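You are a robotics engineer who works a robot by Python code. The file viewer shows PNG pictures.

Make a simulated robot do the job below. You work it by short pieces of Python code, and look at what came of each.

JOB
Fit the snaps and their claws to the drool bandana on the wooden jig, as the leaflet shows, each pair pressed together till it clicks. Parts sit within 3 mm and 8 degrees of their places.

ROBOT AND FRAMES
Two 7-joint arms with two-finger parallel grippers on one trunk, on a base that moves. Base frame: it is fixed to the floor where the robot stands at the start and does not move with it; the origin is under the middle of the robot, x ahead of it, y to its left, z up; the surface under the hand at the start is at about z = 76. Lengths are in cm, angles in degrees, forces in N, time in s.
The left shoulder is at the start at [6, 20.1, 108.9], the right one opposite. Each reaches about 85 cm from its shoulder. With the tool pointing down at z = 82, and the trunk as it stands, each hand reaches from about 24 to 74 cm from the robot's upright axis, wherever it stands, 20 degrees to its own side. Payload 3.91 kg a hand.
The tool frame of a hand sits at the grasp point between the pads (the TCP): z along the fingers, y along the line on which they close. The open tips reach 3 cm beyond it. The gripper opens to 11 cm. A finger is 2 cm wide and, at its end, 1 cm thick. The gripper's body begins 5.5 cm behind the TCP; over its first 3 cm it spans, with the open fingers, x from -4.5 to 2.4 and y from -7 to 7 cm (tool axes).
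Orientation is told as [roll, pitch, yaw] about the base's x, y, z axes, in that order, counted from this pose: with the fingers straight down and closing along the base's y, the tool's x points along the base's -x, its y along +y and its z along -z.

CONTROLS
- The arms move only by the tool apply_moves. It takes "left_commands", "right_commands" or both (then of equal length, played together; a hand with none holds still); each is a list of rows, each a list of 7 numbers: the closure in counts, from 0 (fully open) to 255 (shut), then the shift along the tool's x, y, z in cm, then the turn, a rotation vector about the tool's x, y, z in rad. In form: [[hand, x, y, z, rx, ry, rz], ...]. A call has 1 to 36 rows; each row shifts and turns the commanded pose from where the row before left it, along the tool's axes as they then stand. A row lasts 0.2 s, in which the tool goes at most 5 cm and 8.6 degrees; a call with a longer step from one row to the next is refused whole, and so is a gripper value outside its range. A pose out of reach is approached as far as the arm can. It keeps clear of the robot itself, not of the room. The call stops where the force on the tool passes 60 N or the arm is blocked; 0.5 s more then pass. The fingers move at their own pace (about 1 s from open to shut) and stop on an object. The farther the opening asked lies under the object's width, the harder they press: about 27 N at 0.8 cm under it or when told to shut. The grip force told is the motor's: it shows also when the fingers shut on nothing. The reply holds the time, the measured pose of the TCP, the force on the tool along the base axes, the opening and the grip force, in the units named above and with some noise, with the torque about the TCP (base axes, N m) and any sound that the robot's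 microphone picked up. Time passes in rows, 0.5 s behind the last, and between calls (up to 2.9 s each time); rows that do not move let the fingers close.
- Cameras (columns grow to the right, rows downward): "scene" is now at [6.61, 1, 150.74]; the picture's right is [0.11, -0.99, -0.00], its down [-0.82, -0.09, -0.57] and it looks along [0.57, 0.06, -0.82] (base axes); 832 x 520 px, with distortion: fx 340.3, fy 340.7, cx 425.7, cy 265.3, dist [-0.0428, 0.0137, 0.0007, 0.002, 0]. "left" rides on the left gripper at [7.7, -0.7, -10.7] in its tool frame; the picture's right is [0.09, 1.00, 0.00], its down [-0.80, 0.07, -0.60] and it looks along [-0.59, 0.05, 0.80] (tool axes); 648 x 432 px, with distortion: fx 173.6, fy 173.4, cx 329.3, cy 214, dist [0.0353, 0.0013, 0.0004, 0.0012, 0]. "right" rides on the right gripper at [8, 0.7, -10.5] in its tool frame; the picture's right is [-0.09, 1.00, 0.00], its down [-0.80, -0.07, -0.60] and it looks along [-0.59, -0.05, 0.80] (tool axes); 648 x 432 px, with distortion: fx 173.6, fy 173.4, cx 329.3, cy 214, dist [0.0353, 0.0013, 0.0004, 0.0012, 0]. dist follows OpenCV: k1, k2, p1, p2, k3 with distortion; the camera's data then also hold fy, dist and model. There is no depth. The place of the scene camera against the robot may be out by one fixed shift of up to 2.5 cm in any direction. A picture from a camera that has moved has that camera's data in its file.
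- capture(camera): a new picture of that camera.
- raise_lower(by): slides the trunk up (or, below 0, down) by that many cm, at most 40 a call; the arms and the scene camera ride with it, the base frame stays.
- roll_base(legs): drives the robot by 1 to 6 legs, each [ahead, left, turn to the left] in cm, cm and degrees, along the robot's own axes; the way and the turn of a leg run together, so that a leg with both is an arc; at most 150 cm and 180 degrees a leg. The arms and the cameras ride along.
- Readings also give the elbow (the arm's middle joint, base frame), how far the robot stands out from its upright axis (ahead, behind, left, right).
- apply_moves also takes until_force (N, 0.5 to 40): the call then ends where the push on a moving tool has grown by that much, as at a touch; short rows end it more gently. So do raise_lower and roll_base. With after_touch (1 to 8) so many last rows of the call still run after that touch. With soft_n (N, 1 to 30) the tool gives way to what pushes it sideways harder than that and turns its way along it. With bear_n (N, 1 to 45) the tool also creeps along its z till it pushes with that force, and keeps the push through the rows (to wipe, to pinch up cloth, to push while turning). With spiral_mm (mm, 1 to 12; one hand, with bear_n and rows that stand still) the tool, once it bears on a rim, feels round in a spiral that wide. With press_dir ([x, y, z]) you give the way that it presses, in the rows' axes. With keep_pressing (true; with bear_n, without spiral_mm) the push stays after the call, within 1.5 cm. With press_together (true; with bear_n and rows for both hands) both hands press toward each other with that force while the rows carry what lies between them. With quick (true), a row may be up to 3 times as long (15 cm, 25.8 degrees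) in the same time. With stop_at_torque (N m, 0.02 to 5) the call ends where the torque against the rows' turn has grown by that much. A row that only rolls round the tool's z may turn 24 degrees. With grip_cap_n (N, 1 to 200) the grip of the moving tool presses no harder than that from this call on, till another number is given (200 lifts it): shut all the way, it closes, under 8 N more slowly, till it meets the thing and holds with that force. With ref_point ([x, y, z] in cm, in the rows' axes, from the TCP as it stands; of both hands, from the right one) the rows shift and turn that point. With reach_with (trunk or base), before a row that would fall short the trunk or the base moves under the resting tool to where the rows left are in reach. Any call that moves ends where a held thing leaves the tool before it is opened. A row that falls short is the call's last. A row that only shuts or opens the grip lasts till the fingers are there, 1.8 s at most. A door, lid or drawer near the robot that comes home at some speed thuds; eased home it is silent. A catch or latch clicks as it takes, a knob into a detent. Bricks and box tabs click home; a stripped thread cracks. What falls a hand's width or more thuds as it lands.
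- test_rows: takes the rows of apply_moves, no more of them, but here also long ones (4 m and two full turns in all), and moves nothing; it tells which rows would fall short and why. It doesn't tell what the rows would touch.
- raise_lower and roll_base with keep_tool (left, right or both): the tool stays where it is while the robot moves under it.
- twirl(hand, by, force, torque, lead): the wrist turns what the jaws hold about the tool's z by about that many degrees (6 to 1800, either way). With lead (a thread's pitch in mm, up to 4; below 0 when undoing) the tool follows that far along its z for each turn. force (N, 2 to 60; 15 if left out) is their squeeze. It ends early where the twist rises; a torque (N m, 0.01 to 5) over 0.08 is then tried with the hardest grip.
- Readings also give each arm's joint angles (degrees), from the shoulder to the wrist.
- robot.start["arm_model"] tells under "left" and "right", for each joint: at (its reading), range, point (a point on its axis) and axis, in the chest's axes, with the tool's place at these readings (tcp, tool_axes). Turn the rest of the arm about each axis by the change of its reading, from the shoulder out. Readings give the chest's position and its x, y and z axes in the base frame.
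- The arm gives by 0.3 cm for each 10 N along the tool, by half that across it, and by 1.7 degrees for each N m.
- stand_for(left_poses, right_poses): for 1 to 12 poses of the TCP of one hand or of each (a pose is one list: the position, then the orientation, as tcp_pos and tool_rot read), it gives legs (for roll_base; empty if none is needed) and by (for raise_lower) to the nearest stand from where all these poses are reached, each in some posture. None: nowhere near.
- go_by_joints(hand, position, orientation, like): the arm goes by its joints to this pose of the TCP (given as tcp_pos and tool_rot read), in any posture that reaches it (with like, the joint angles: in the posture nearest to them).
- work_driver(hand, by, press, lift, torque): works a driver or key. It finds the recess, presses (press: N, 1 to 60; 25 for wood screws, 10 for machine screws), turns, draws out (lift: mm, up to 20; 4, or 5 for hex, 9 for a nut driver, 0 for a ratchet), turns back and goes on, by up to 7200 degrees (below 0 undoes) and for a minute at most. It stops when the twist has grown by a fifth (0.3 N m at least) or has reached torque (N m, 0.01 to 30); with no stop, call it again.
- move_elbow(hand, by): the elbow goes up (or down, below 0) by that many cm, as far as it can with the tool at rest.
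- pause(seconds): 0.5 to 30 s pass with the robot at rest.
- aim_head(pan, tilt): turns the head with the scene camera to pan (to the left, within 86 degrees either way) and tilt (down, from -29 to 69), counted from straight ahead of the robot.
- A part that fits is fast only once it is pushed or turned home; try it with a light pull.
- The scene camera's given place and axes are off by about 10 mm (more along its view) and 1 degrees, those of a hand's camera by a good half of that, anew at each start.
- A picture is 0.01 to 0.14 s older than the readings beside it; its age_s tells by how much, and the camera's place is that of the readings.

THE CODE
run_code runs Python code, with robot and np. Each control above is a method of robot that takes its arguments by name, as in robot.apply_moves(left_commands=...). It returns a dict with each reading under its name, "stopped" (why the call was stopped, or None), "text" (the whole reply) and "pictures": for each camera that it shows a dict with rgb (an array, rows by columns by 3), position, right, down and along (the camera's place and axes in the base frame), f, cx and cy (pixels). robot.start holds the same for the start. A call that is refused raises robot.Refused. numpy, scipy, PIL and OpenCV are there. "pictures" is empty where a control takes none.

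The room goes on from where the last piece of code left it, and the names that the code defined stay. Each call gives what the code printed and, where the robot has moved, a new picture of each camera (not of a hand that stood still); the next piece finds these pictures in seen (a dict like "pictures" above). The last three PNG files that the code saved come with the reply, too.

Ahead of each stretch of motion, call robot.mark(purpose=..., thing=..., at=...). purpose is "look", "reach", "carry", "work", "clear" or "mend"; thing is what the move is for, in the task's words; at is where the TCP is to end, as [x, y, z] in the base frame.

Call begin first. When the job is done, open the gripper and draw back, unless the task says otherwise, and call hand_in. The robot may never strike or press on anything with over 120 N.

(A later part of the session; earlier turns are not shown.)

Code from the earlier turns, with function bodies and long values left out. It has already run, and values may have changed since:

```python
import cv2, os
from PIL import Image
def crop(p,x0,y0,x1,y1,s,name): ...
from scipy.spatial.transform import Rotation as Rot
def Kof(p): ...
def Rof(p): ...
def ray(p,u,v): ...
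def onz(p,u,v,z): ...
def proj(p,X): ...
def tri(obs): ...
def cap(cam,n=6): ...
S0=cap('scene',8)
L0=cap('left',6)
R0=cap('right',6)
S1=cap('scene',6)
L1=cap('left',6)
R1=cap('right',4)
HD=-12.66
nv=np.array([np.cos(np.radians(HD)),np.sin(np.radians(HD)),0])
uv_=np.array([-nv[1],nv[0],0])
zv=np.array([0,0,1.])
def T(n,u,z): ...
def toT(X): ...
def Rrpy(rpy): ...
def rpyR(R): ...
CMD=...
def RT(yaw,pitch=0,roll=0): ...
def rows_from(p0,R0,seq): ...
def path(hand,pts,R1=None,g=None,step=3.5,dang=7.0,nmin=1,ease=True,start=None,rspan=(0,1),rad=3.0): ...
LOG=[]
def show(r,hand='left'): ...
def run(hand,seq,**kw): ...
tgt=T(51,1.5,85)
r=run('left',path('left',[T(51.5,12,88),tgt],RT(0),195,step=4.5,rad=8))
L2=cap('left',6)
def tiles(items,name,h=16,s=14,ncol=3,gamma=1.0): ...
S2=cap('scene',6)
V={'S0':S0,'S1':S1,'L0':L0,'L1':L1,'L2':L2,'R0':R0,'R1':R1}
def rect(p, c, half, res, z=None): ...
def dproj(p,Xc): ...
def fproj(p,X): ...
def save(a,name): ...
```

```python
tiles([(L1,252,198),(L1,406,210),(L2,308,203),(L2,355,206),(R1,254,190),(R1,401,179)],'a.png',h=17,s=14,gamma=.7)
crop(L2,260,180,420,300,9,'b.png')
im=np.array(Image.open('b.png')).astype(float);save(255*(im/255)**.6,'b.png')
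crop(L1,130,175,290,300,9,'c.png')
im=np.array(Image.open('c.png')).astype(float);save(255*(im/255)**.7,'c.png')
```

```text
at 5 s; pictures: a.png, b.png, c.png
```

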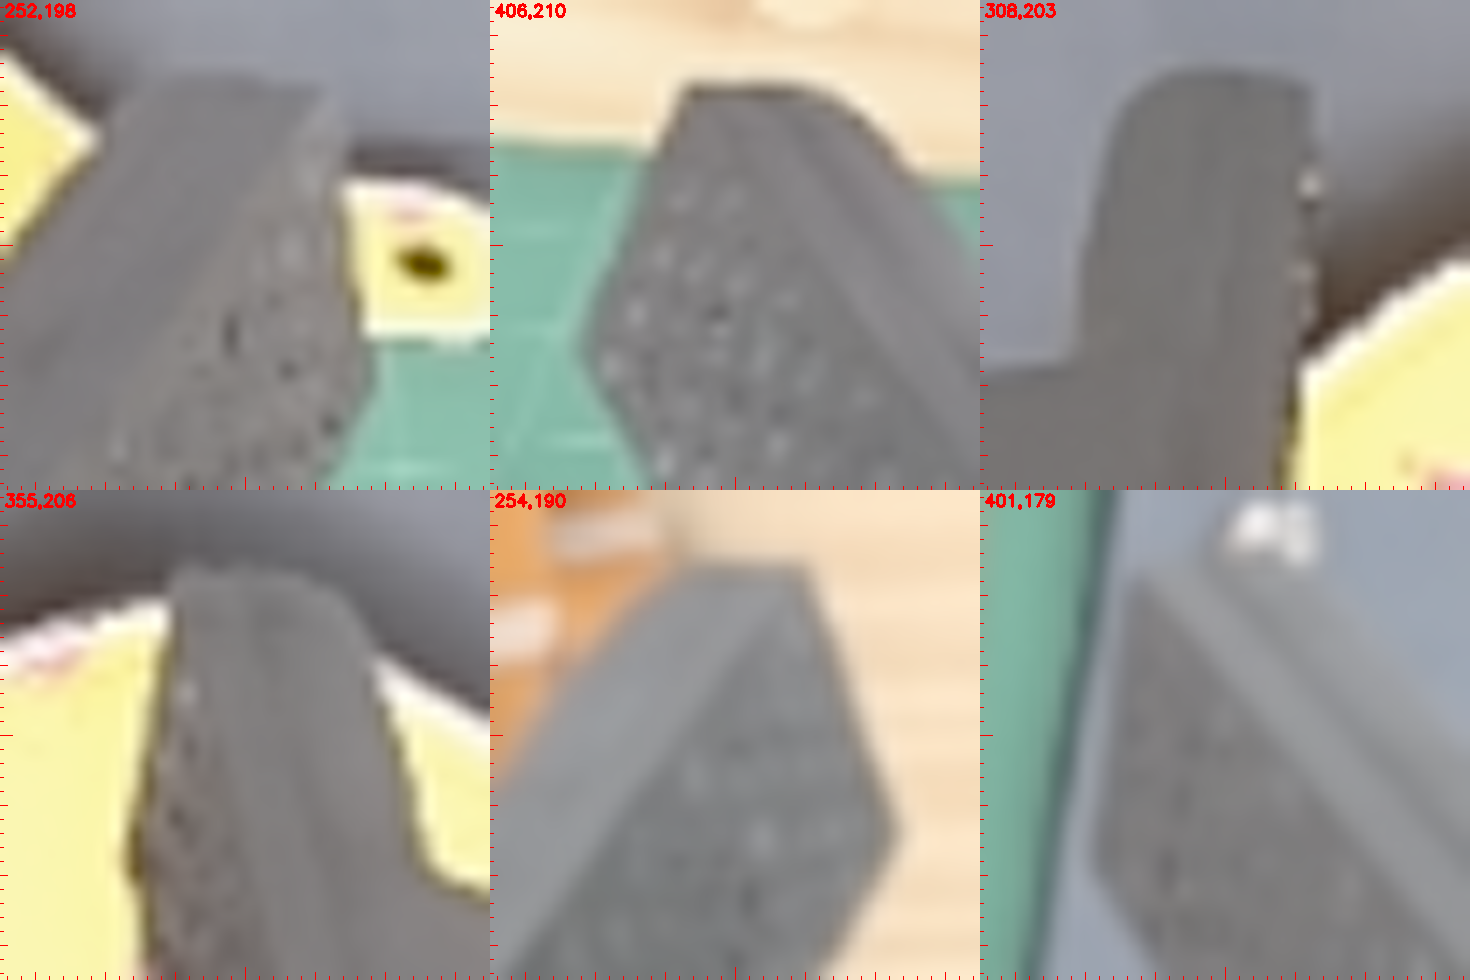

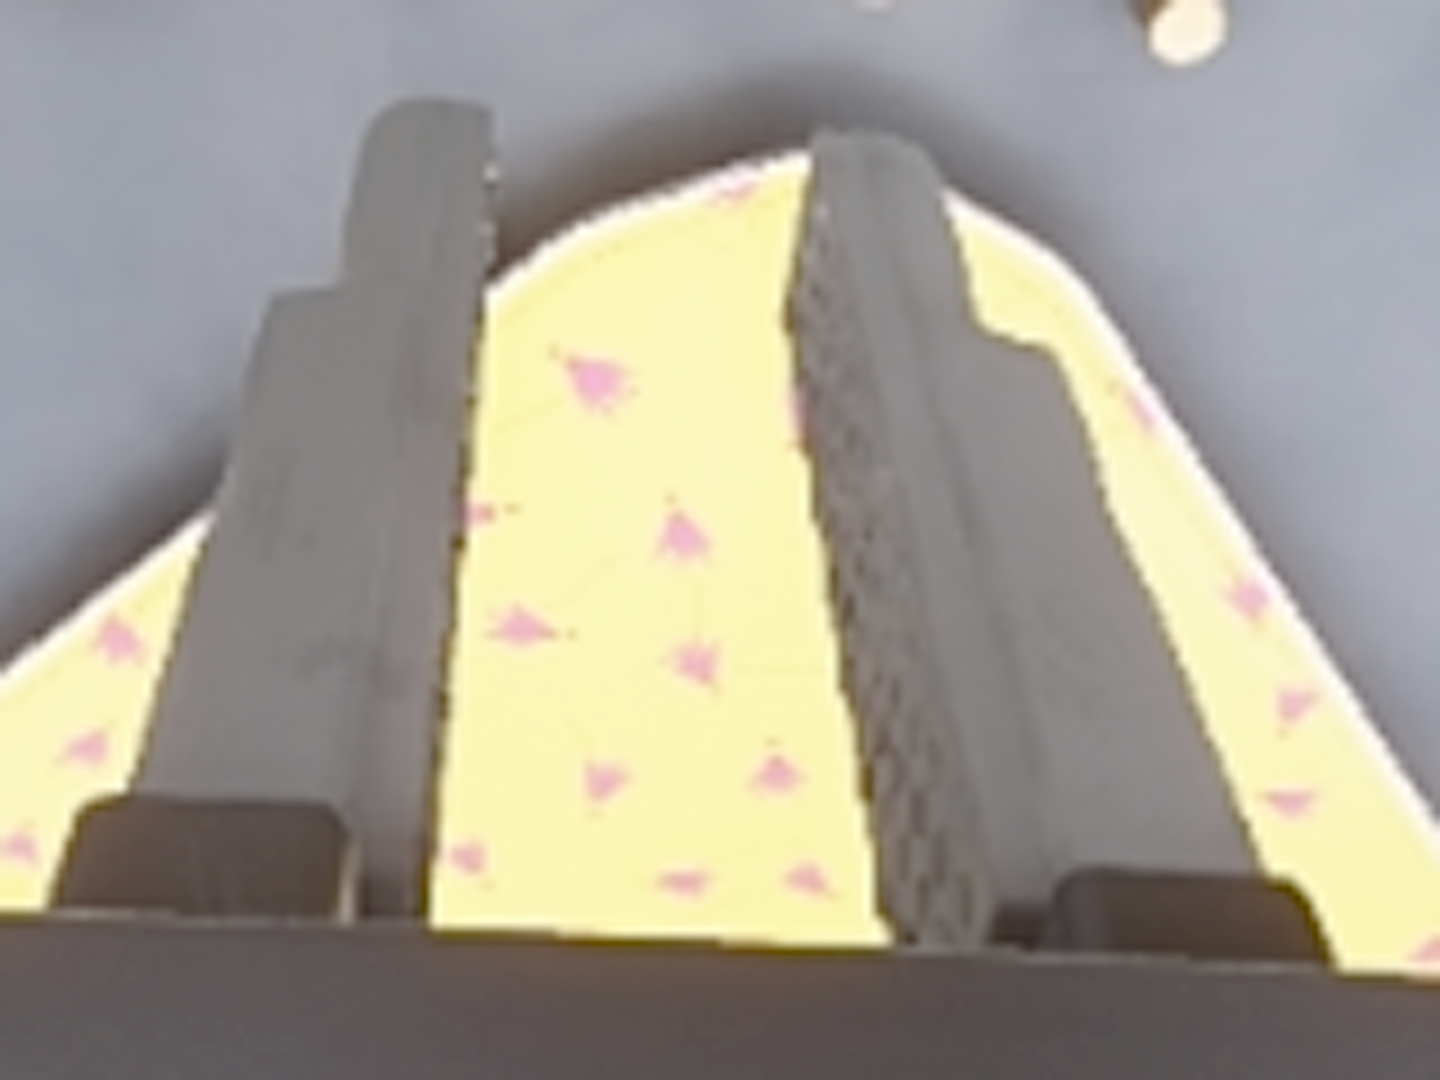

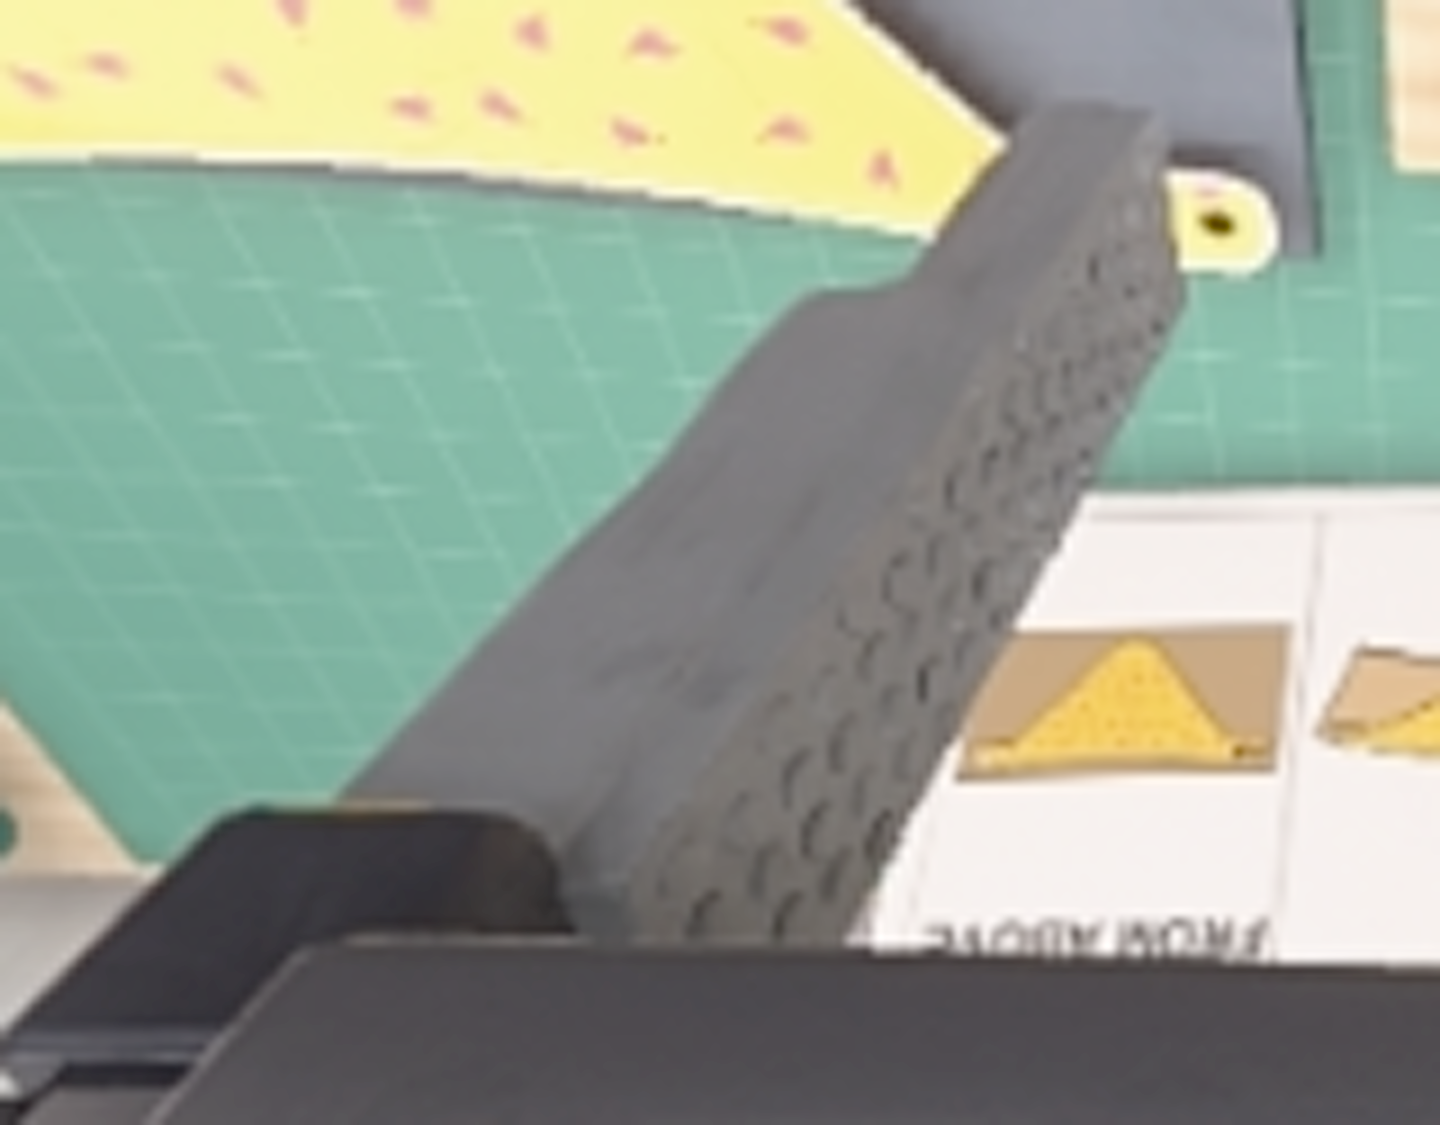

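```python
from scipy.optimize import least_squares
raw={
'S0':(0,dict(p1=(769,330),p2=(841,331),p3=(926,331),p4=(997,332),o1=(1050,345),o2=(1145,358),male=(1192,332),x1=(1247,358),cap=(1308,334),x2=(1349,250),bh1=(759,58),bh2=(800,58),bh3=(1336,65),die3=(644,127),jigBR=(698,93),jigFR=(697,403),jigFL=(38,396),matFL=(738,386),matFR=(1381,392),k1=(1006,245),k2=(1049,244),k3=(1092,245))),
'S1':(463,dict(p1=(775,795),p2=(845,795),p3=(931,796),p4=(1002,796),o1=(1054,807),o2=(1148,820),male=(1197,796),x1=(1249,819),cap=(1313,797),x2=(1352,711),bh1=(767,524),bh2=(807,524),bh3=(1341,529),die3=(651,592),jigBR=(703,557),jigFR=(701,868),jigFL=(44,860),jigBL=(44,549),matFL=(741,848),matFR=(1381,852),k1=(1013,710),k2=(1056,708),k3=(1100,709),restL=(229,615),restR=(501,619),restC=(365,754))),
'L0':(0,dict(p1=(828,307),p3=(998,310),p4=(1074,311),o1=(1127,324),o2=(1229,340),male=(1293,308),x1=(1339,338),cap=(1424,311),x2=(1456,219),bh1=(828,7),bh2=(873,7),die3=(703,79),jigBR=(754,57),jigFR=(747,387),matFL=(786,366),k1=(1095,211),k2=(1143,211),k3=(1191,214),restL=(253,113),restR=(540,115),restC=(393,260))),
'L1':(463,dict(p1=(834,799),p2=(911,800),p3=(1004,802),p4=(1082,803),o1=(1131,812),o2=(1233,828),male=(1302,805),x1=(1345,826),x2=(1463,710),bh1=(838,505),die3=(709,580),jigBR=(757,542),jigFR=(749,871),jigFL=(68,857),jigBL=(72,533),matFL=(789,848),k1=(1105,712),k2=(1153,711),k3=(1202,714),restL=(258,603),restR=(548,610),restC=(400,754))),
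'L2':(926,dict(p1=(752,1247),p2=(832,1248),p3=(931,1250),p4=(1014,1250),o1=(1079,1263),o2=(1187,1280),male=(1247,1250),x1=(1305,1277),cap=(1390,1253),x2=(1431,1151),die3=(601,1005),jigBR=(689,981),jigFR=(685,1328),matFL=(735,1305),matFR=(1459,1316))),
'R0':(0,dict(p2=(877,352),p3=(962,354),p4=(1031,356),o1=(1096,366),o2=(1189,380),male=(1223,357),x1=(1291,380),cap=(1342,360),bh1=(790,78),bh2=(831,79),die3=(679,146),jigBR=(758,117),jigFR=(751,424),matFR=(1434,413),k1=(1029,269),k2=(1073,268),k3=(1117,271))),
'R1':(463,dict(p2=(876,819),p3=(961,820),p4=(1031,821),o1=(1093,830),o2=(1186,845),male=(1222,823),x1=(1288,844),cap=(1341,826),bh1=(790,545),bh2=(831,546),bh3=(1371,553),jigBR=(757,581),matFR=(1429,877),k1=(1030,736),k2=(1075,735),k3=(1118,738)))}
OBS={}
for k,(off,d) in raw.items():
    for nm,(c,rw) in d.items():
        OBS[(k,nm)]=(fproj(V[k],T(58-(rw-off-231)*.065,27-(c-738)*.065,76.6)),0.4)
# nominal mounts in the tool frame
def nomR(az,pit=36.3):
    a=np.radians(az);p=np.radians(pit)
    rt=np.array([np.sin(a),np.cos(a),0]);al=np.array([-np.sin(p)*np.cos(a),np.sin(p)*np.sin(a),np.cos(p)])
    return np.array([rt,np.cross(al,rt),al]).T
MNT={'L':(np.array([7.72,-0.7,-10.7]),nomR(5.04)),'R':(np.array([8.0,0.7,-10.5]),nomR(-5.04))}
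def toolpose(p,c):
    t,Rm=MNT[c];R=Rof(p)@Rm.T;return p['position']-R@t,R
for k in ('L0','L1','L2','R0','R1'):
    t,R=toolpose(V[k],k[0]);print(k,toT(t),rpyR(R))
FING=[('L',1,-5.51,(258.7,187.1)),('L',-1,-5.51,(261.5,208.0)),('L',1,5.51,(402.4,198.5)),('L',-1,5.51,(394.9,217.7)),('L',1,-1.315,(314.3,191.3)),('L',1,1.315,(349.8,194.1)),('L',-1,1.315,(346.4,215.1)),
('R',1,-5.5,(259.4,177.9)),('R',-1,-5.5,(266,197.2)),('R',1,5.5,(394.1,167.4)),('R',-1,5.5,(391.6,188.1))]
LM={};EXTRA=[]
def BA(verbose=True,sp=.05,sr=.08):
    global CORR,VC,FW,BAS
    names=sorted({n for _,n in OBS});vs=sorted({k for k,_ in OBS})
    for n in names:
        if n not in LM:
            k=[k for k,m in OBS if m==n][0];LM[n]=onz(VC[k] if 'VC' in globals() and k in VC else V[k],*OBS[(k,n)][0],77.5)
    byv={k:([names.index(n) for kk,n in OBS if kk==k],np.array([OBS[(kk,n)][0] for kk,n in OBS if kk==k]),np.array([OBS[(kk,n)][1] for kk,n in OBS if kk==k])) for k in vs}
    R0s={k:Rof(V[k]) for k in vs}
    def unpack(x):
        m={c:x[i*6:i*6+6] for i,c in enumerate('SLR')}
        pv={k:x[20+i*6:26+i*6] for i,k in enumerate(vs)}
        return m,x[18:20],pv,x[20+6*len(vs):].reshape(-1,3)
    def pose(k,m,pv):
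        c=m[k[0]];R=Rot.from_rotvec(np.radians(pv[k][3:])).as_matrix()@R0s[k]
        return V[k]['position']+pv[k][:3]+R@c[:3],R@Rot.from_rotvec(np.radians(c[3:])).as_matrix()
    def res(x,det=False):
        m,w,pv,X=unpack(x);out=[];D={}
        for k in vs:
            o,R=pose(k,m,pv);i,uv,sg=byv[k];e=dproj(V[k],(X[i]-o)@R)-uv;D[k]=e;out.append((e/sg[:,None]).ravel())
            f=3 if k[1:]=='0' else 1
            out.append(pv[k]/np.r_[[sp*f]*3,[sr]*3])
        fe=[]
        for c,sx,y,uv in FING:
            t,Rm=MNT[c];o=t+Rm@m[c][:3];R=Rm@Rot.from_rotvec(np.radians(m[c][3:])).as_matrix()
            fe.append(dproj(L0,(np.array([sx*w[0],y+np.sign(y)*w[1],3.0])-o)@R)-uv)
        D['f']=np.array(fe);out.append(np.ravel(fe)/.4)
        out+=[m['S']/np.r_[[2]*3,[1.5]*3],m['L']/np.r_[[1]*3,[1]*3],m['R']/np.r_[[1]*3,[1]*3],[(w[0]-1)/.1,w[1]/.1]]
        Ld=dict(zip(names,X))
        for f in EXTRA: out.append(np.ravel(f(Ld)))
        return D if det else np.concatenate(out)
    x0=np.r_[np.concatenate([CORR[c] for c in 'SLR']) if 'CORR' in globals() else np.zeros(18),1,0,np.zeros(6*len(vs)),np.ravel([LM[n] for n in names])]
    s=least_squares(res,x0,loss='soft_l1',f_scale=2.0,max_nfev=40)
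    m,w,pv,X=unpack(s.x);CORR=m;FW=w;LM.update(dict(zip(names,X)));VC={}
    sd=np.sqrt(np.diag(np.linalg.pinv(s.jac.T@s.jac)));BAS=unpack(sd)
    for k in vs:
        o,R=pose(k,m,pv);q=dict(V[k]);q.update(position=o,right=R[:,0],down=R[:,1],along=R[:,2]);VC[k]=q
    D=res(s.x,True)
    if verbose:
        for c in 'SLR': print(c,m[c],'+-',BAS[0][c])
        print('w',w,'finger rms',np.sqrt((D['f']**2).mean()))
        for k in vs: print(k,'n',len(D[k]),'rms %.2f'%np.sqrt((D[k]**2).mean()),pv[k],[(names[i],np.round(e,1).tolist()) for i,e in zip(byv[k][0],D[k]) if np.abs(e).max()>1])
    return names
names=BA()
for n in names: print(n,toT(LM[n]))
```

```text
L0 [ 33.71  28.98 105.22] [ 0.   -0.04  0.  ]
L1 [ 52.45  35.99 105.24] [  0.09  -0.03 -12.63]
L2 [50.93  1.54 85.08] [ -0.12  -0.3  -12.49]
R0 [ 44.43 -36.32 100.58] [ 0.1  -0.12 -0.03]
R1 [ 48.68 -30.25 100.5 ] [ -0.02  -0.08 -12.71]
S [ 0.87  0.03 -0.5  -0.28  0.97 -0.08] +- [0.31 0.41 0.15 0.3  0.21 0.12]
L [-0.38 -0.91  1.62  0.41  1.04  0.06] +- [0.04 0.05 0.08 0.21 0.13 0.09]
R [ 0.02  1.07  0.66 -0.24  0.82 -0.14] +- [0.04 0.07 0.08 0.23 0.13 0.1 ]
w [0.96 0.08] finger rms 0.2965531162248637
L0 n 21 rms 0.19 [ 0.01  0.18  0.09  0.02 -0.02  0.01] []
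L1 n 22 rms 0.11 [-0.01 -0.    0.01 -0.02  0.03  0.  ] []
L2 n 15 rms 0.15 [-0.01 -0.05 -0.04  0.01  0.   -0.04] []
R0 n 17 rms 0.23 [ 0.1   0.05 -0.07 -0.04 -0.02 -0.  ] []
R1 n 16 rms 0.14 [ 0.01  0.03  0.03  0.07 -0.01  0.02] []
S0 n 22 rms 0.17 [-0.24  0.02  0.07  0.02  0.05  0.  ] []
S1 n 26 rms 0.19 [ 0.02 -0.01 -0.01 -0.03 -0.05 -0.  ] []
bh1 [67.64 22.45 78.51]
bh2 [67.63 19.9  78.48]
bh3 [ 67.34 -14.21  78.45]
cap [ 50.36 -12.4   78.14]
die3 [63.46 29.82 78.3 ]
jigBL [66.81 68.83 77.13]
jigBR [66.3  26.78 77.18]
jigFL [46.86 68.91 77.26]
jigFR [46.35 27.03 77.21]
k1 [55.71  6.94 78.61]
k2 [55.8   4.16 78.57]
k3 [55.64  1.41 78.61]
male [50.49 -4.89 78.15]
matFL [47.78 24.56 76.86]
matFR [ 47.41 -17.47  76.75]
o1 [50.15  4.2  77.26]
o2 [49.25 -1.89 77.25]
p1 [50.72 22.18 77.85]
p2 [50.67 17.65 77.88]
p3 [50.61 12.16 77.85]
p4 [50.57  7.61 77.88]
restC [53.06 47.94 78.46]
restL [62.13 56.7  77.97]
restR [61.58 39.3  78.41]
x1 [49.4  -8.48 77.21]
x2 [ 56.39 -15.27  77.21]
at 5 s; pictures: none, as the robot has not moved
```

```python
def gray(a): return a.mean(-1)
def ncc(a,b):
    a=a-a.mean();b=b-b.mean();return (a*b).sum()/np.sqrt((a*a).sum()*(b*b).sum())
def sweep(ka,kb,c,half,zs,res=.03,blur=2):
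    sc=[ncc(cv2.GaussianBlur(gray(rect(VC[ka],(c[0],c[1],z),half,res)),(0,0),blur),cv2.GaussianBlur(gray(rect(VC[kb],(c[0],c[1],z),half,res)),(0,0),blur)) for z in zs]
    i=int(np.argmax(sc));return round(zs[i],2),round(float(sc[i]),2)
zs=np.arange(76.2,77.8,.02)
for nm,c,h in [('MALE',(48.35,-4.85),(.6,1.9)),('FEMALE',(48.5,9.9),(.6,2.8)),('o1',(50.15,4.2),(.9,.9)),('o2',(49.25,-1.89),(.85,.85)),('x2',(56.39,-15.27),(.9,.9))]:
    print(nm,[(a,b,sweep(a,b,c,h,zs)) for a,b in [('L2','L1'),('L2','L0'),('L2','R1'),('L1','R1'),('L1','R0')]])
rows=[]
for nm in ('o1','o2','x1','x2','male'):
    c=toT(LM[nm]);rows.append(np.hstack([rect(VC[k],c,1.2,.01) for k in ('L2','L1','L0','R1','R0','S1')]))
save(np.vstack(rows),'a.png')
save(rect(VC['L2'],(50,-3,77.1),(3.2,12),.016),'b.png')
```

```text
MALE [('L2', 'L1', (np.float64(77.02), 0.9)), ('L2', 'L0', (np.float64(76.96), 0.85)), ('L2', 'R1', (np.float64(77.0), 0.86)), ('L1', 'R1', (np.float64(77.02), 0.96)), ('L1', 'R0', (np.float64(77.02), 0.94))]
FEMALE [('L2', 'L1', (np.float64(77.0), 0.86)), ('L2', 'L0', (np.float64(76.92), 0.84)), ('L2', 'R1', (np.float64(77.0), 0.84)), ('L1', 'R1', (np.float64(77.0), 0.94)), ('L1', 'R0', (np.float64(76.98), 0.91))]
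o1 [('L2', 'L1', (np.float64(77.38), 0.71)), ('L2', 'L0', (np.float64(77.32), 0.9)), ('L2', 'R1', (np.float64(77.3), 0.95)), ('L1', 'R1', (np.float64(77.34), 0.65)), ('L1', 'R0', (np.float64(77.34), 0.58))]
o2 [('L2', 'L1', (np.float64(77.4), 0.7)), ('L2', 'L0', (np.float64(77.36), 0.8)), ('L2', 'R1', (np.float64(77.3), 0.92)), ('L1', 'R1', (np.float64(77.34), 0.59)), ('L1', 'R0', (np.float64(77.34), 0.6))]
x2 [('L2', 'L1', (np.float64(77.28), 0.83)), ('L2', 'L0', (np.float64(77.14), 0.89)), ('L2', 'R1', (np.float64(77.28), 0.29)), ('L1', 'R1', (np.float64(77.28), 0.37)), ('L1', 'R0', (np.float64(77.12), 0.25))]
at 5 s; pictures: a.png, b.png
```

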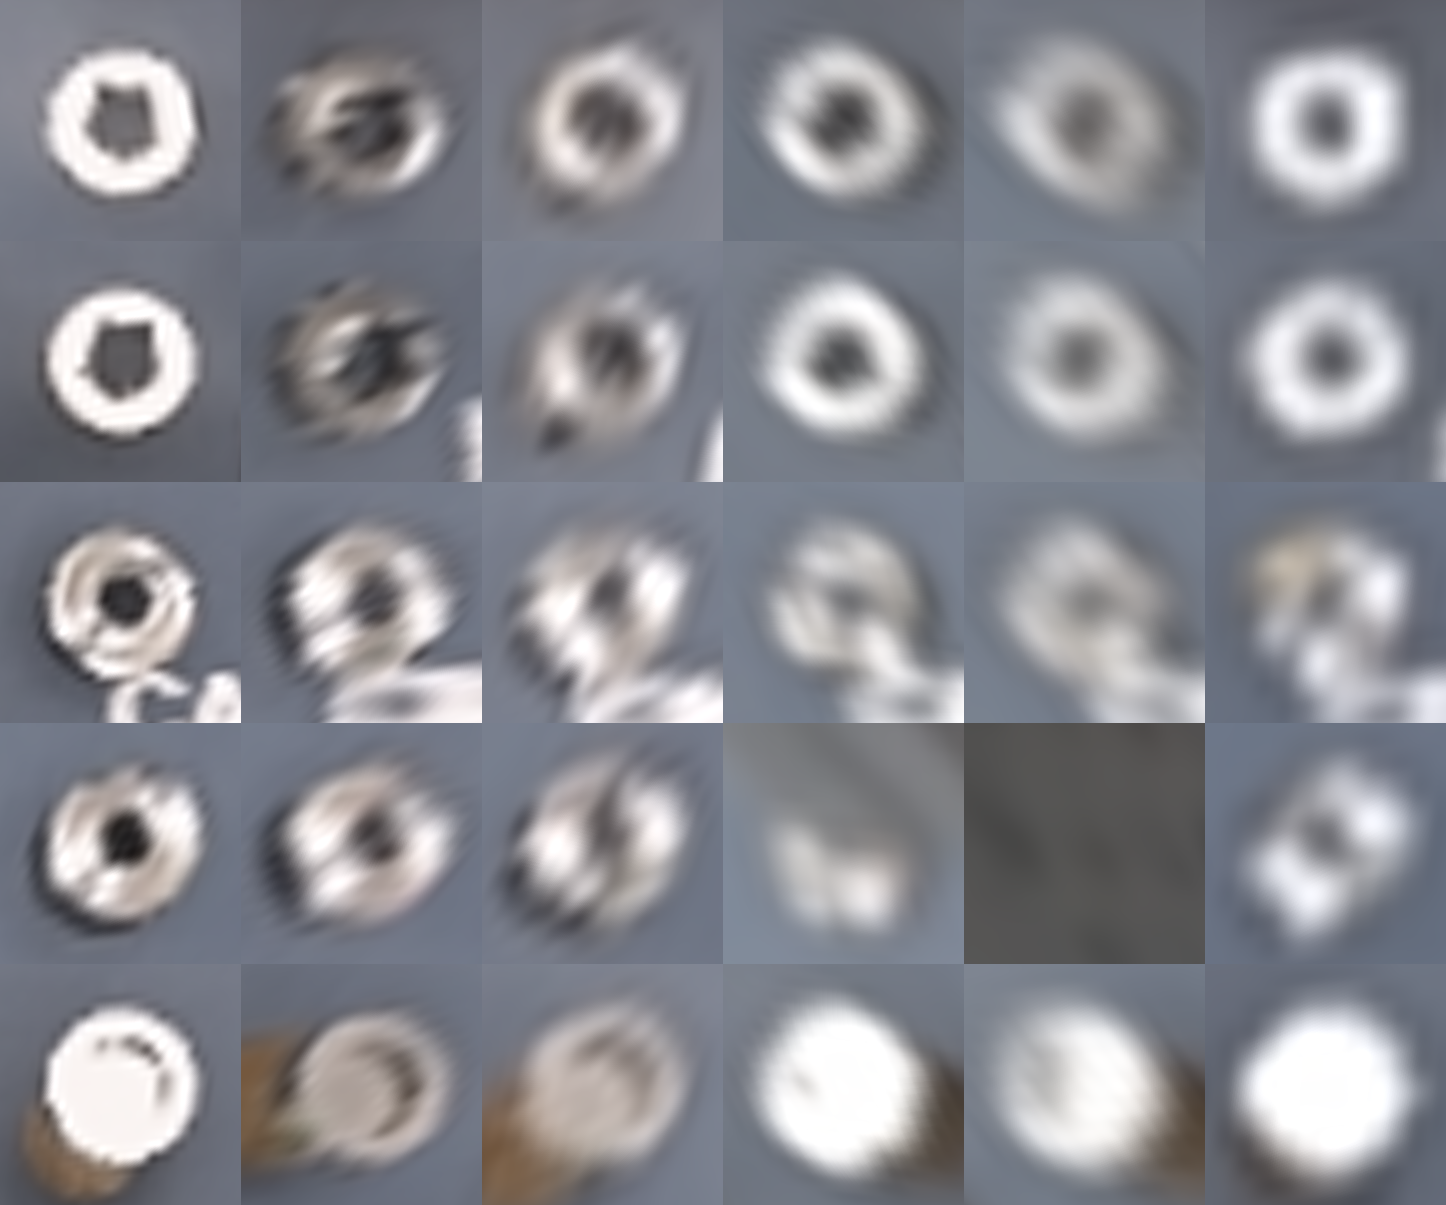

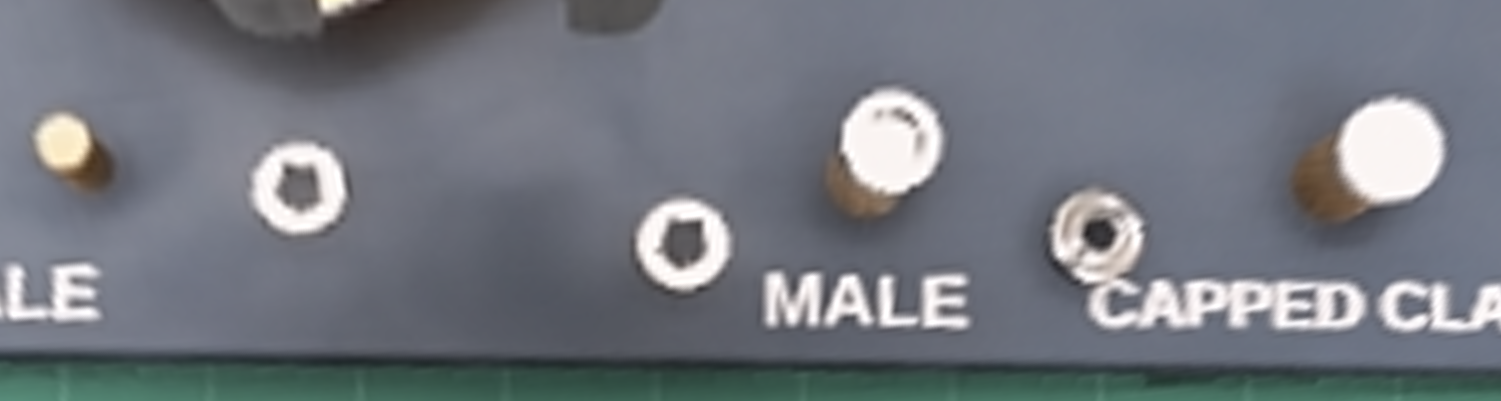

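```python
def G(cm): return 255*(1-cm/11.1)
def mark(p,t,at): robot.mark(purpose=p,thing=t,at=[round(float(a),2) for a in at])
def corr(p,c):
    m=CORR[c];R=Rof(p);o=p['position']+R@m[:3];R=R@Rot.from_rotvec(np.radians(m[3:])).as_matrix()
    q=dict(p);q.update(position=o,right=R[:,0],down=R[:,1],along=R[:,2]);return q
def snap(k,n=6):
    cam={'L':'left','R':'right','S':'scene'}[k[0]]
    V[k]=cap(cam,n);V[k].pop('all');VC[k]=corr(V[k],k[0])
    if k[0]!='S':
        V[k]['cmd']=[np.copy(a) for a in CMD[cam]]
        t,R=toolpose(V[k],k[0]);print(k,'tool by cam',toT(t),rpyR(R)-[0,0,HD])
    return VC[k]
def circ(c,r,n=48):
    a=np.linspace(0,2*np.pi,n,endpoint=False);return np.array(c)+r*np.stack([np.cos(a),np.sin(a),0*a],-1)
CMD['left'][0]=T(50.93,1.52,85.05);CMD['left'][1]=Rrpy([0,-.22,-12.58])
mark("reach","first ring claw",T(50.15,4.2,80.1))
r=run('left',path('left',[T(50.15,4.2,83),T(50.15,4.2,80.9)],RT(0),G(2.2),step=1.5))
p=snap('L3')
tiles([(p,*fproj(p,LM[n]),fproj(p,circ(LM[n],.75))) for n in ('o1','o2','x1','male','cap','x2')],'a.png',h=22,s=10)
```

```text
t 6.8 stopped: None |T [50.14  4.19 80.94] rot [0.   0.   0.16] F [-0.3, -0.1, 1.5] tq [-0.04, 0.0, 0.0] gap 2.13 gf 0.1
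    left joints allow a turn about the tool's z of : [260.0, -170.0]
   cmd T [50.15  4.2  80.9 ]
L3 tool by cam [50.01  4.21 80.79] [ 0.04 -0.15  0.06]
at 7 s; pictures: scene, left, a.png
```

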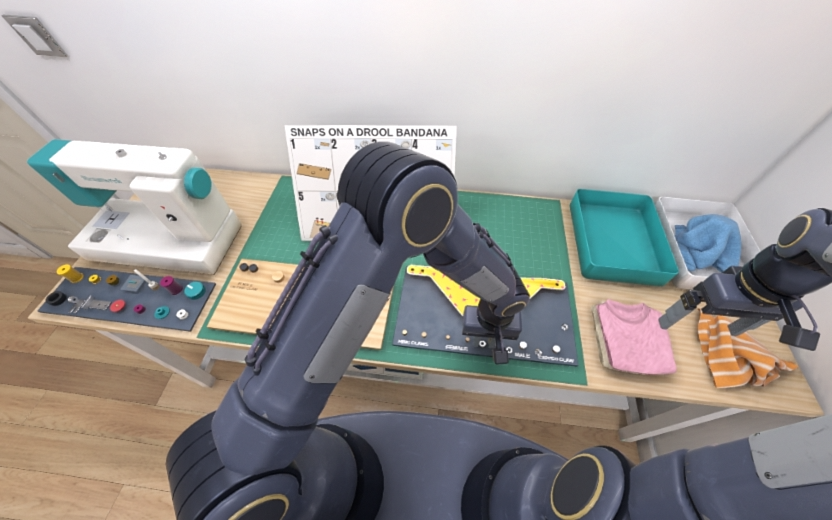

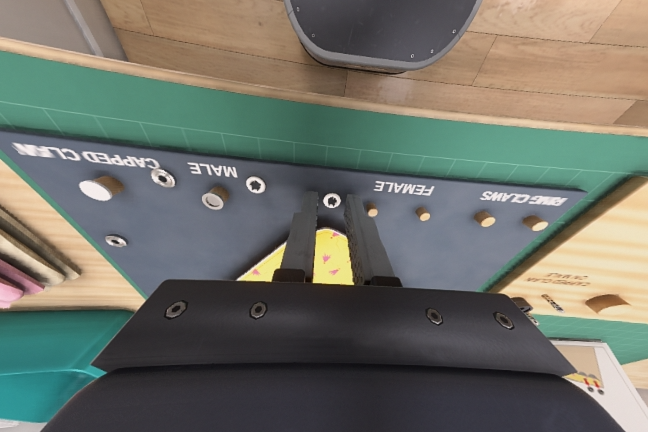

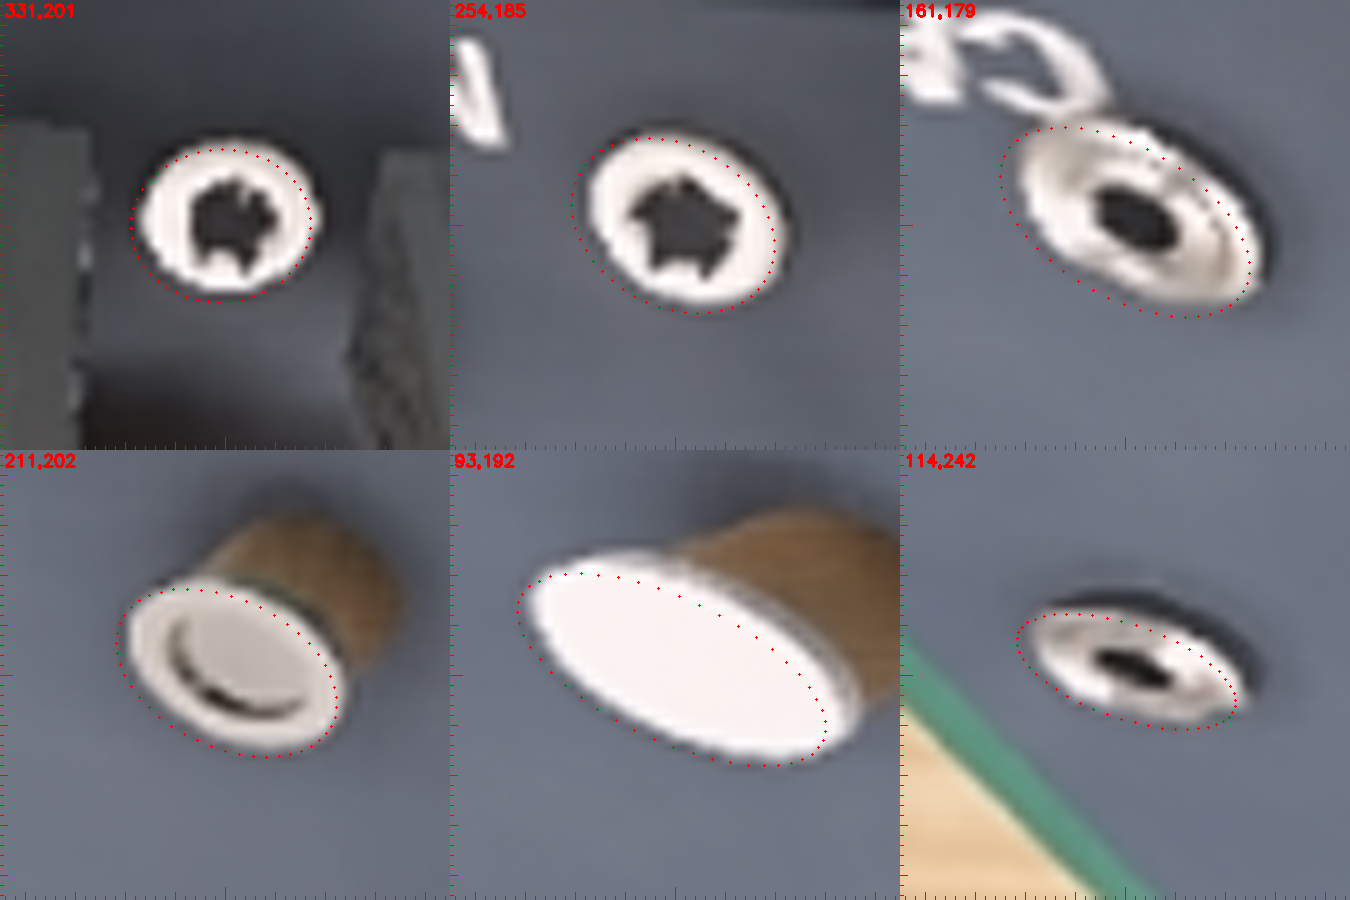

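```python
from scipy.ndimage import map_coordinates, gaussian_filter1d
def mount(c):
    t,Rm=MNT[c];m=CORR[c];return t+Rm@m[:3],Rm@Rot.from_rotvec(np.radians(m[3:])).as_matrix()
def atpose(k,P=None,R=None):
    if P is None: P,R=V[k]['cmd'][:2]
    t,Rm=mount(k[0]);q=dict(V[k]);Q=R@Rm;q.update(position=P+R@t,right=Q[:,0],down=Q[:,1],along=Q[:,2]);return q
def samp(p,X,ch=None):
    im=p['rgbf'];g=im.mean(-1) if ch is None else im@np.array(ch,np.float32)
    uv=fproj(p,X);return map_coordinates(g,[uv[...,1],uv[...,0]],order=3,mode='nearest')
def fitc(p,c,r,sign=-1,dr=.2,angs=None,fixr=False,ch=None,it=3):
    c=np.array(c,float);a=np.radians(np.arange(0,360,7.5) if angs is None else np.array(angs,float))
    d=np.cos(a)[:,None]*nv+np.sin(a)[:,None]*uv_
    for _ in range(it):
        rs=r+np.arange(-dr,dr,.005)
        g=gaussian_filter1d(samp(p,c+rs[None,:,None]*d[:,None,:],ch),5,axis=1,order=1,mode='nearest')*sign
        i=g.argmax(1);w=np.sqrt(np.clip(g.max(1),1e-6,None));w/=w.mean();E=c+rs[i][:,None]*d
        s=least_squares(lambda x:w*(np.linalg.norm(E[:,:2]-x[:2],axis=1)-(r if fixr else x[2])),[c[0],c[1],r],loss='soft_l1',f_scale=.015)
        c[:2]=s.x[:2];r=r if fixr else s.x[2];dr=max(dr*.7,.1)
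    return c,r,float(np.sqrt(np.mean(s.fun**2)))
np.set_printoptions(precision=3)
p=atpose('L3')
for n,rr in (('o1',.75),('o2',.75),('x1',.75),('x2',.75),('male',.75),('cap',.85),('p4',.45),('p3',.45),('p2',.55),('p1',.55)):
    out=[]
    for k,pp in (('L3',p),('L2',VC['L2'])):
        c,ra,e=fitc(pp,LM[n],rr);out+=[toT(c),round(ra,3),round(e,3)];OBS[(k,n)]=(fproj(pp,c),.25)
    print(n,*out)
BA(sp=.08,sr=.1)
for n in ('o1','o2','x1','x2','male','cap'): print(n,toT(LM[n]))
def toolfromVC(k):
    t,Rm=mount(k[0]);R=Rof(VC[k])@Rm.T;return VC[k]['position']-R@t,R
P3,R3=toolfromVC('L3');print(toT(P3),rpyR(R3),'o1 in tool',(LM['o1']-P3)@R3)
print(sweep('L3','L1',(48.35,-4.85),(.6,1.9),zs),sweep('L3','L2',(48.35,-4.85),(.6,1.9),zs),sweep('L3','L1',(48.5,9.9),(.6,2.8),zs))
```

```text
o1 [50.246  4.261 77.258] 0.725 0.013 [50.133  4.179 77.258] 0.719 0.013
o2 [49.369 -1.839 77.246] 0.715 0.011 [49.25  -1.905 77.246] 0.711 0.012
x1 [49.495 -8.47  77.213] 0.726 0.024 [49.378 -8.477 77.213] 0.709 0.02
x2 [ 56.516 -15.311  77.213] 0.739 0.026 [ 56.381 -15.296  77.213] 0.732 0.029
male [50.608 -4.897 78.151] 0.736 0.01 [50.473 -4.906 78.151] 0.749 0.016
cap [ 50.469 -12.431  78.143] 0.775 0.02 [ 50.343 -12.397  78.143] 0.778 0.017
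p4 [50.743  7.754 77.881] 0.397 0.01 [50.588  7.645 77.881] 0.403 0.01
p3 [50.806 12.291 77.85 ] 0.411 0.012 [50.626 12.181 77.85 ] 0.411 0.016
p2 [50.857 17.809 77.875] 0.523 0.021 [50.679 17.657 77.875] 0.52 0.017
p1 [50.938 22.366 77.854] 0.526 0.019 [50.748 22.195 77.854] 0.527 0.018
S [ 0.933 -0.078 -0.48  -0.365  0.911 -0.058] +- [0.336 0.44  0.18  0.317 0.231 0.132]
L [-0.392 -0.892  1.617  0.473  1.081  0.049] +- [0.041 0.056 0.083 0.222 0.146 0.099]
R [ 0.02   1.076  0.665 -0.199  0.813 -0.15 ] +- [0.05  0.071 0.085 0.253 0.151 0.111]
w [0.956 0.076] finger rms 0.2918639063735358
L0 n 21 rms 0.20 [ 0.006  0.203  0.108  0.026 -0.027 -0.011] []
L1 n 22 rms 0.13 [-0.006  0.013  0.015 -0.007  0.027 -0.02 ] []
L2 n 15 rms 0.10 [-0.015 -0.027 -0.073  0.022 -0.001 -0.042] []
L3 n 10 rms 0.08 [-0.001 -0.066  0.013 -0.026  0.003  0.051] []
R0 n 17 rms 0.21 [ 0.11   0.083 -0.094 -0.03  -0.027  0.007] []
R1 n 16 rms 0.16 [0.01  0.055 0.036 0.068 0.004 0.016] []
S0 n 22 rms 0.16 [-0.285  0.033  0.111  0.014  0.04  -0.002] []
S1 n 26 rms 0.18 [ 0.026 -0.011 -0.011 -0.026 -0.034 -0.   ] []
o1 [50.115  4.211 77.216]
o2 [49.23  -1.868 77.227]
x1 [49.368 -8.455 77.185]
x2 [ 56.37  -15.247  77.183]
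male [50.457 -4.879 78.134]
cap [ 50.335 -12.37   78.122]
[50.022  4.15  80.804] [  0.015  -0.155 -12.55 ] o1 in tool [-0.083  0.06   3.588]
(np.float64(77.02), 0.89) (np.float64(76.92), 0.99) (np.float64(76.98), 0.84)
at 7 s; pictures: none, as the robot has not moved
```

```python
def rel(hand,d,start=None):
    P,R,g=start or CMD[hand];return P+R@np.array(d,float)
def line(hand,steps,g=None):
    P,R,g0=CMD[hand];g=g0 if g is None else g;out=[]
    for d in steps: P=P+R@np.array(d,float);out.append((P,R,g))
    return out
r=run('left',line('left',[(-.08,.06,.3),(0,0,.2),(0,0,.1)]+[(0,0,.04)]*14),until_force=3)
print(r['text'])
p=snap('L4')
def track(k,items,z=None):
    pp=VC[k]
    for n,rr in items:
        c,ra,e=fitc(pp,LM[n],rr);OBS[(k,n)]=(fproj(pp,c),.25);print('  ',n,toT(c-LM[n])[:2],round(ra,3),round(e,3))
MATL=(('o2',.72),('x1',.72),('male',.74),('cap',.78),('p3',.41),('p2',.52),('p1',.52))
track('L4',MATL+(('o1',.72),))
BA(False,sp=.08,sr=.1)
P4,R4=toolfromVC('L4');print(toT(P4),rpyR(R4),'o1 in tool',(LM['o1']-P4)@R4,toT(toolfromVC('L3')[0]),toT(LM['o1']))
tiles([(p,332,205)],'a.png',h=30,s=14,ncol=1,gamma=.8)
```

```text
t 10.4 stopped: stopped in row 15 (left hand): the force on the tool changed by as much as was asked; the commanded pose now lies on the row's line, as far along as the tool got |T [50.211  4.289 80.13 ] rot [0.   0.   0.16] F [0.3, -0.4, 0.2] tq [0.0, 0.05, -0.01] gap 2.13 gf 0.0
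    left joints allow a turn about the tool's z of : [260.0, -170.0]
    stopped in row 15 (left hand) : the force on the tool changed by as much as was asked; the commanded pose now lies on the row's line, as far along as the tool got
   cmd T [50.23  4.26 79.74]
time: 10.4
left_tcp_pos: [49.93, -6.82, 80.13]
left_tool_rot: [0.0, 0.0, -12.5]
left_contact_force: [0.3, -0.4, 0.2]
left_torque: [0.0, 0.05, -0.01]
left_finger_gap: 2.13
left_gripper_force: 0.0
left_joint angles: [-40.7, 69.7, -0.8, 94.4, -27.8, 32.1, 66.2]
left_elbow: [46.53, 9.81, 126.82]
right_tcp_pos: [40.85, -40.13, 100.47]
right_tool_rot: [0.1, 0.1, -12.7]
right_contact_force: [0.0, 0.2, 0.4]
right_torque: [0.04, 0.02, 0.02]
right_finger_gap: 11.0
right_gripper_force: 0.1
right_joint angles: [28.9, 11.4, -4.8, 103.5, -19.2, 55.3, -23.9]
right_elbow: [20.12, -24.59, 138.86]
left joints allow a turn about the tool's z of: [260.0, -170.0]
trunk travel left (down, up): [-53.3, 5.7]
robot x, y, heading: [16.1, 11.6, -12.8]
stands out: [42.1, 28.7, 29.7, 52.1]
chest position: [16.17, 11.45, 108.83]
chest axes: [[0.9757, -0.219, -0.0016], [0.219, 0.9757, 0.0015], [0.0013, -0.0018, 1.0]]
head pan, tilt: [6.5, 55.3]
stopped in row 15 (left hand): the force on the tool changed by as much as was asked; the commanded pose now lies on the row's line, as far along as the tool got
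L4 tool by cam [50.202  4.075 80.012] [-0.057 -0.167  0.07 ]
   o2 [ 0.088 -0.209] 0.712 0.012
   x1 [ 0.112 -0.258] 0.725 0.022
   male [ 0.119 -0.251] 0.734 0.01
   cap [ 0.113 -0.28 ] 0.779 0.022
   p3 [ 0.124 -0.173] 0.406 0.012
   p2 [ 0.115 -0.165] 0.515 0.016
   p1 [ 0.116 -0.171] 0.538 0.018
   o1 [ 0.091 -0.2  ] 0.724 0.009
[50.148  4.213 79.987] [ -0.015  -0.148 -12.554] o1 in tool [ 0.015 -0.061  2.763] [50.051  4.091 80.817] [50.14   4.151 77.225]
at 10 s; pictures: scene, left, a.png
```

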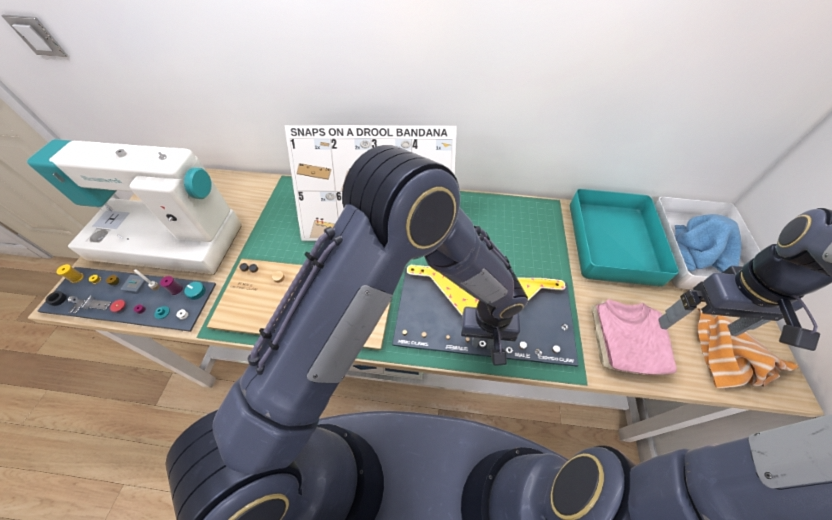

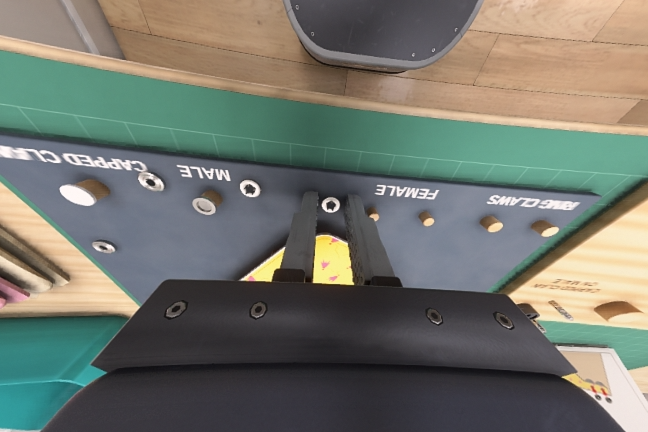

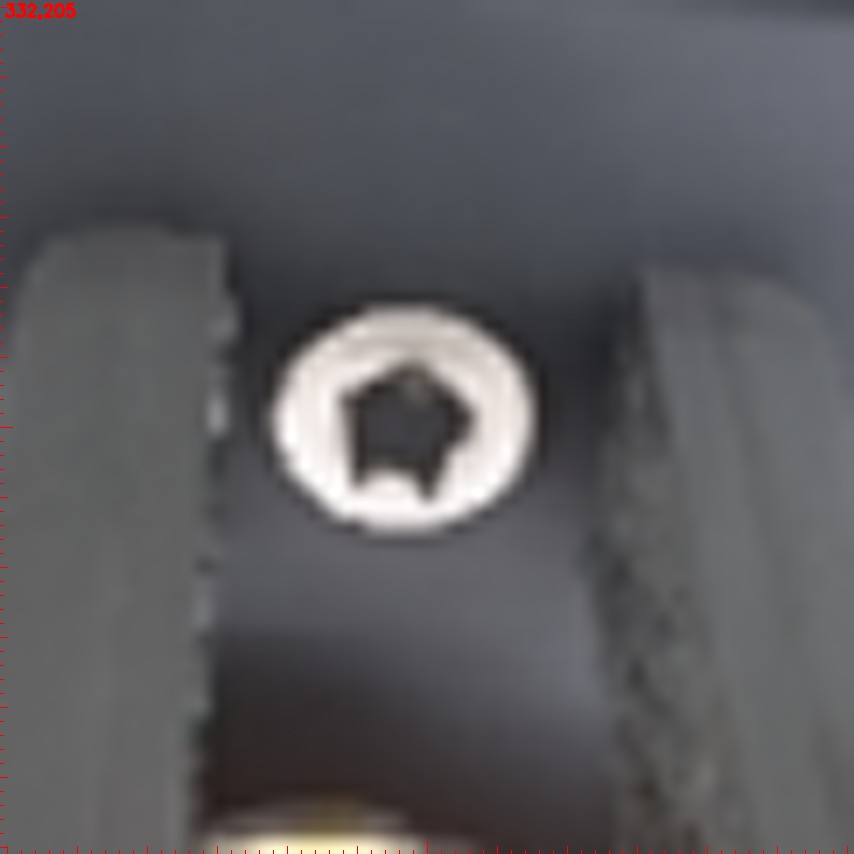

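```python
CMD['left'][0]=T(50.18,4.23,80.0)
r=run('left',line('left',[(0,-.05,-.05),(0,0,0),(0,0,0)],g=255),grip_cap_n=14)
p=snap('L5')
track('L5',MATL)
BA(False,sp=.08,sr=.1)
P5,R5=toolfromVC('L5');print(toT(P5),toT(toolfromVC('L4')[0]))
c,ra,e=fitc(VC['L5'],LM['o1'],.72);print('ring in tool',(c-P5)@R5,ra,e)
tiles([(p,332,205)],'a.png',h=30,s=14,ncol=1,gamma=.8)
```

```text
t 11.7 stopped: None |T [50.228  4.303 80.09 ] rot [0.2  0.1  0.16] F [-0.6, 0.2, 1.6] tq [0.01, 0.02, 0.01] gap 1.4 gf 13.2
    left_mean force : [-0.68, 0.03, 2.64]
    right_mean force : [0.14, -0.12, -0.22]
    left joints allow a turn about the tool's z of : [260.0, -170.0]
   cmd T [50.18  4.18 80.05]
L5 tool by cam [50.232  4.261 80.011] [0.233 0.016 0.104]
   o2 [0.064 0.16 ] 0.71 0.013
   x1 [0.08  0.155] 0.715 0.024
   male [0.071 0.141] 0.728 0.008
   cap [0.069 0.155] 0.769 0.023
   p3 [0.097 0.175] 0.41 0.013
   p2 [0.096 0.197] 0.525 0.014
   p1 [0.099 0.211] 0.532 0.019
[50.176  4.154 79.999] [50.163  4.256 79.99 ]
ring in tool [ 0.011 -0.018  2.77 ] 0.7202679061514565 0.01818056854706601
at 12 s; pictures: scene, left, a.png
```

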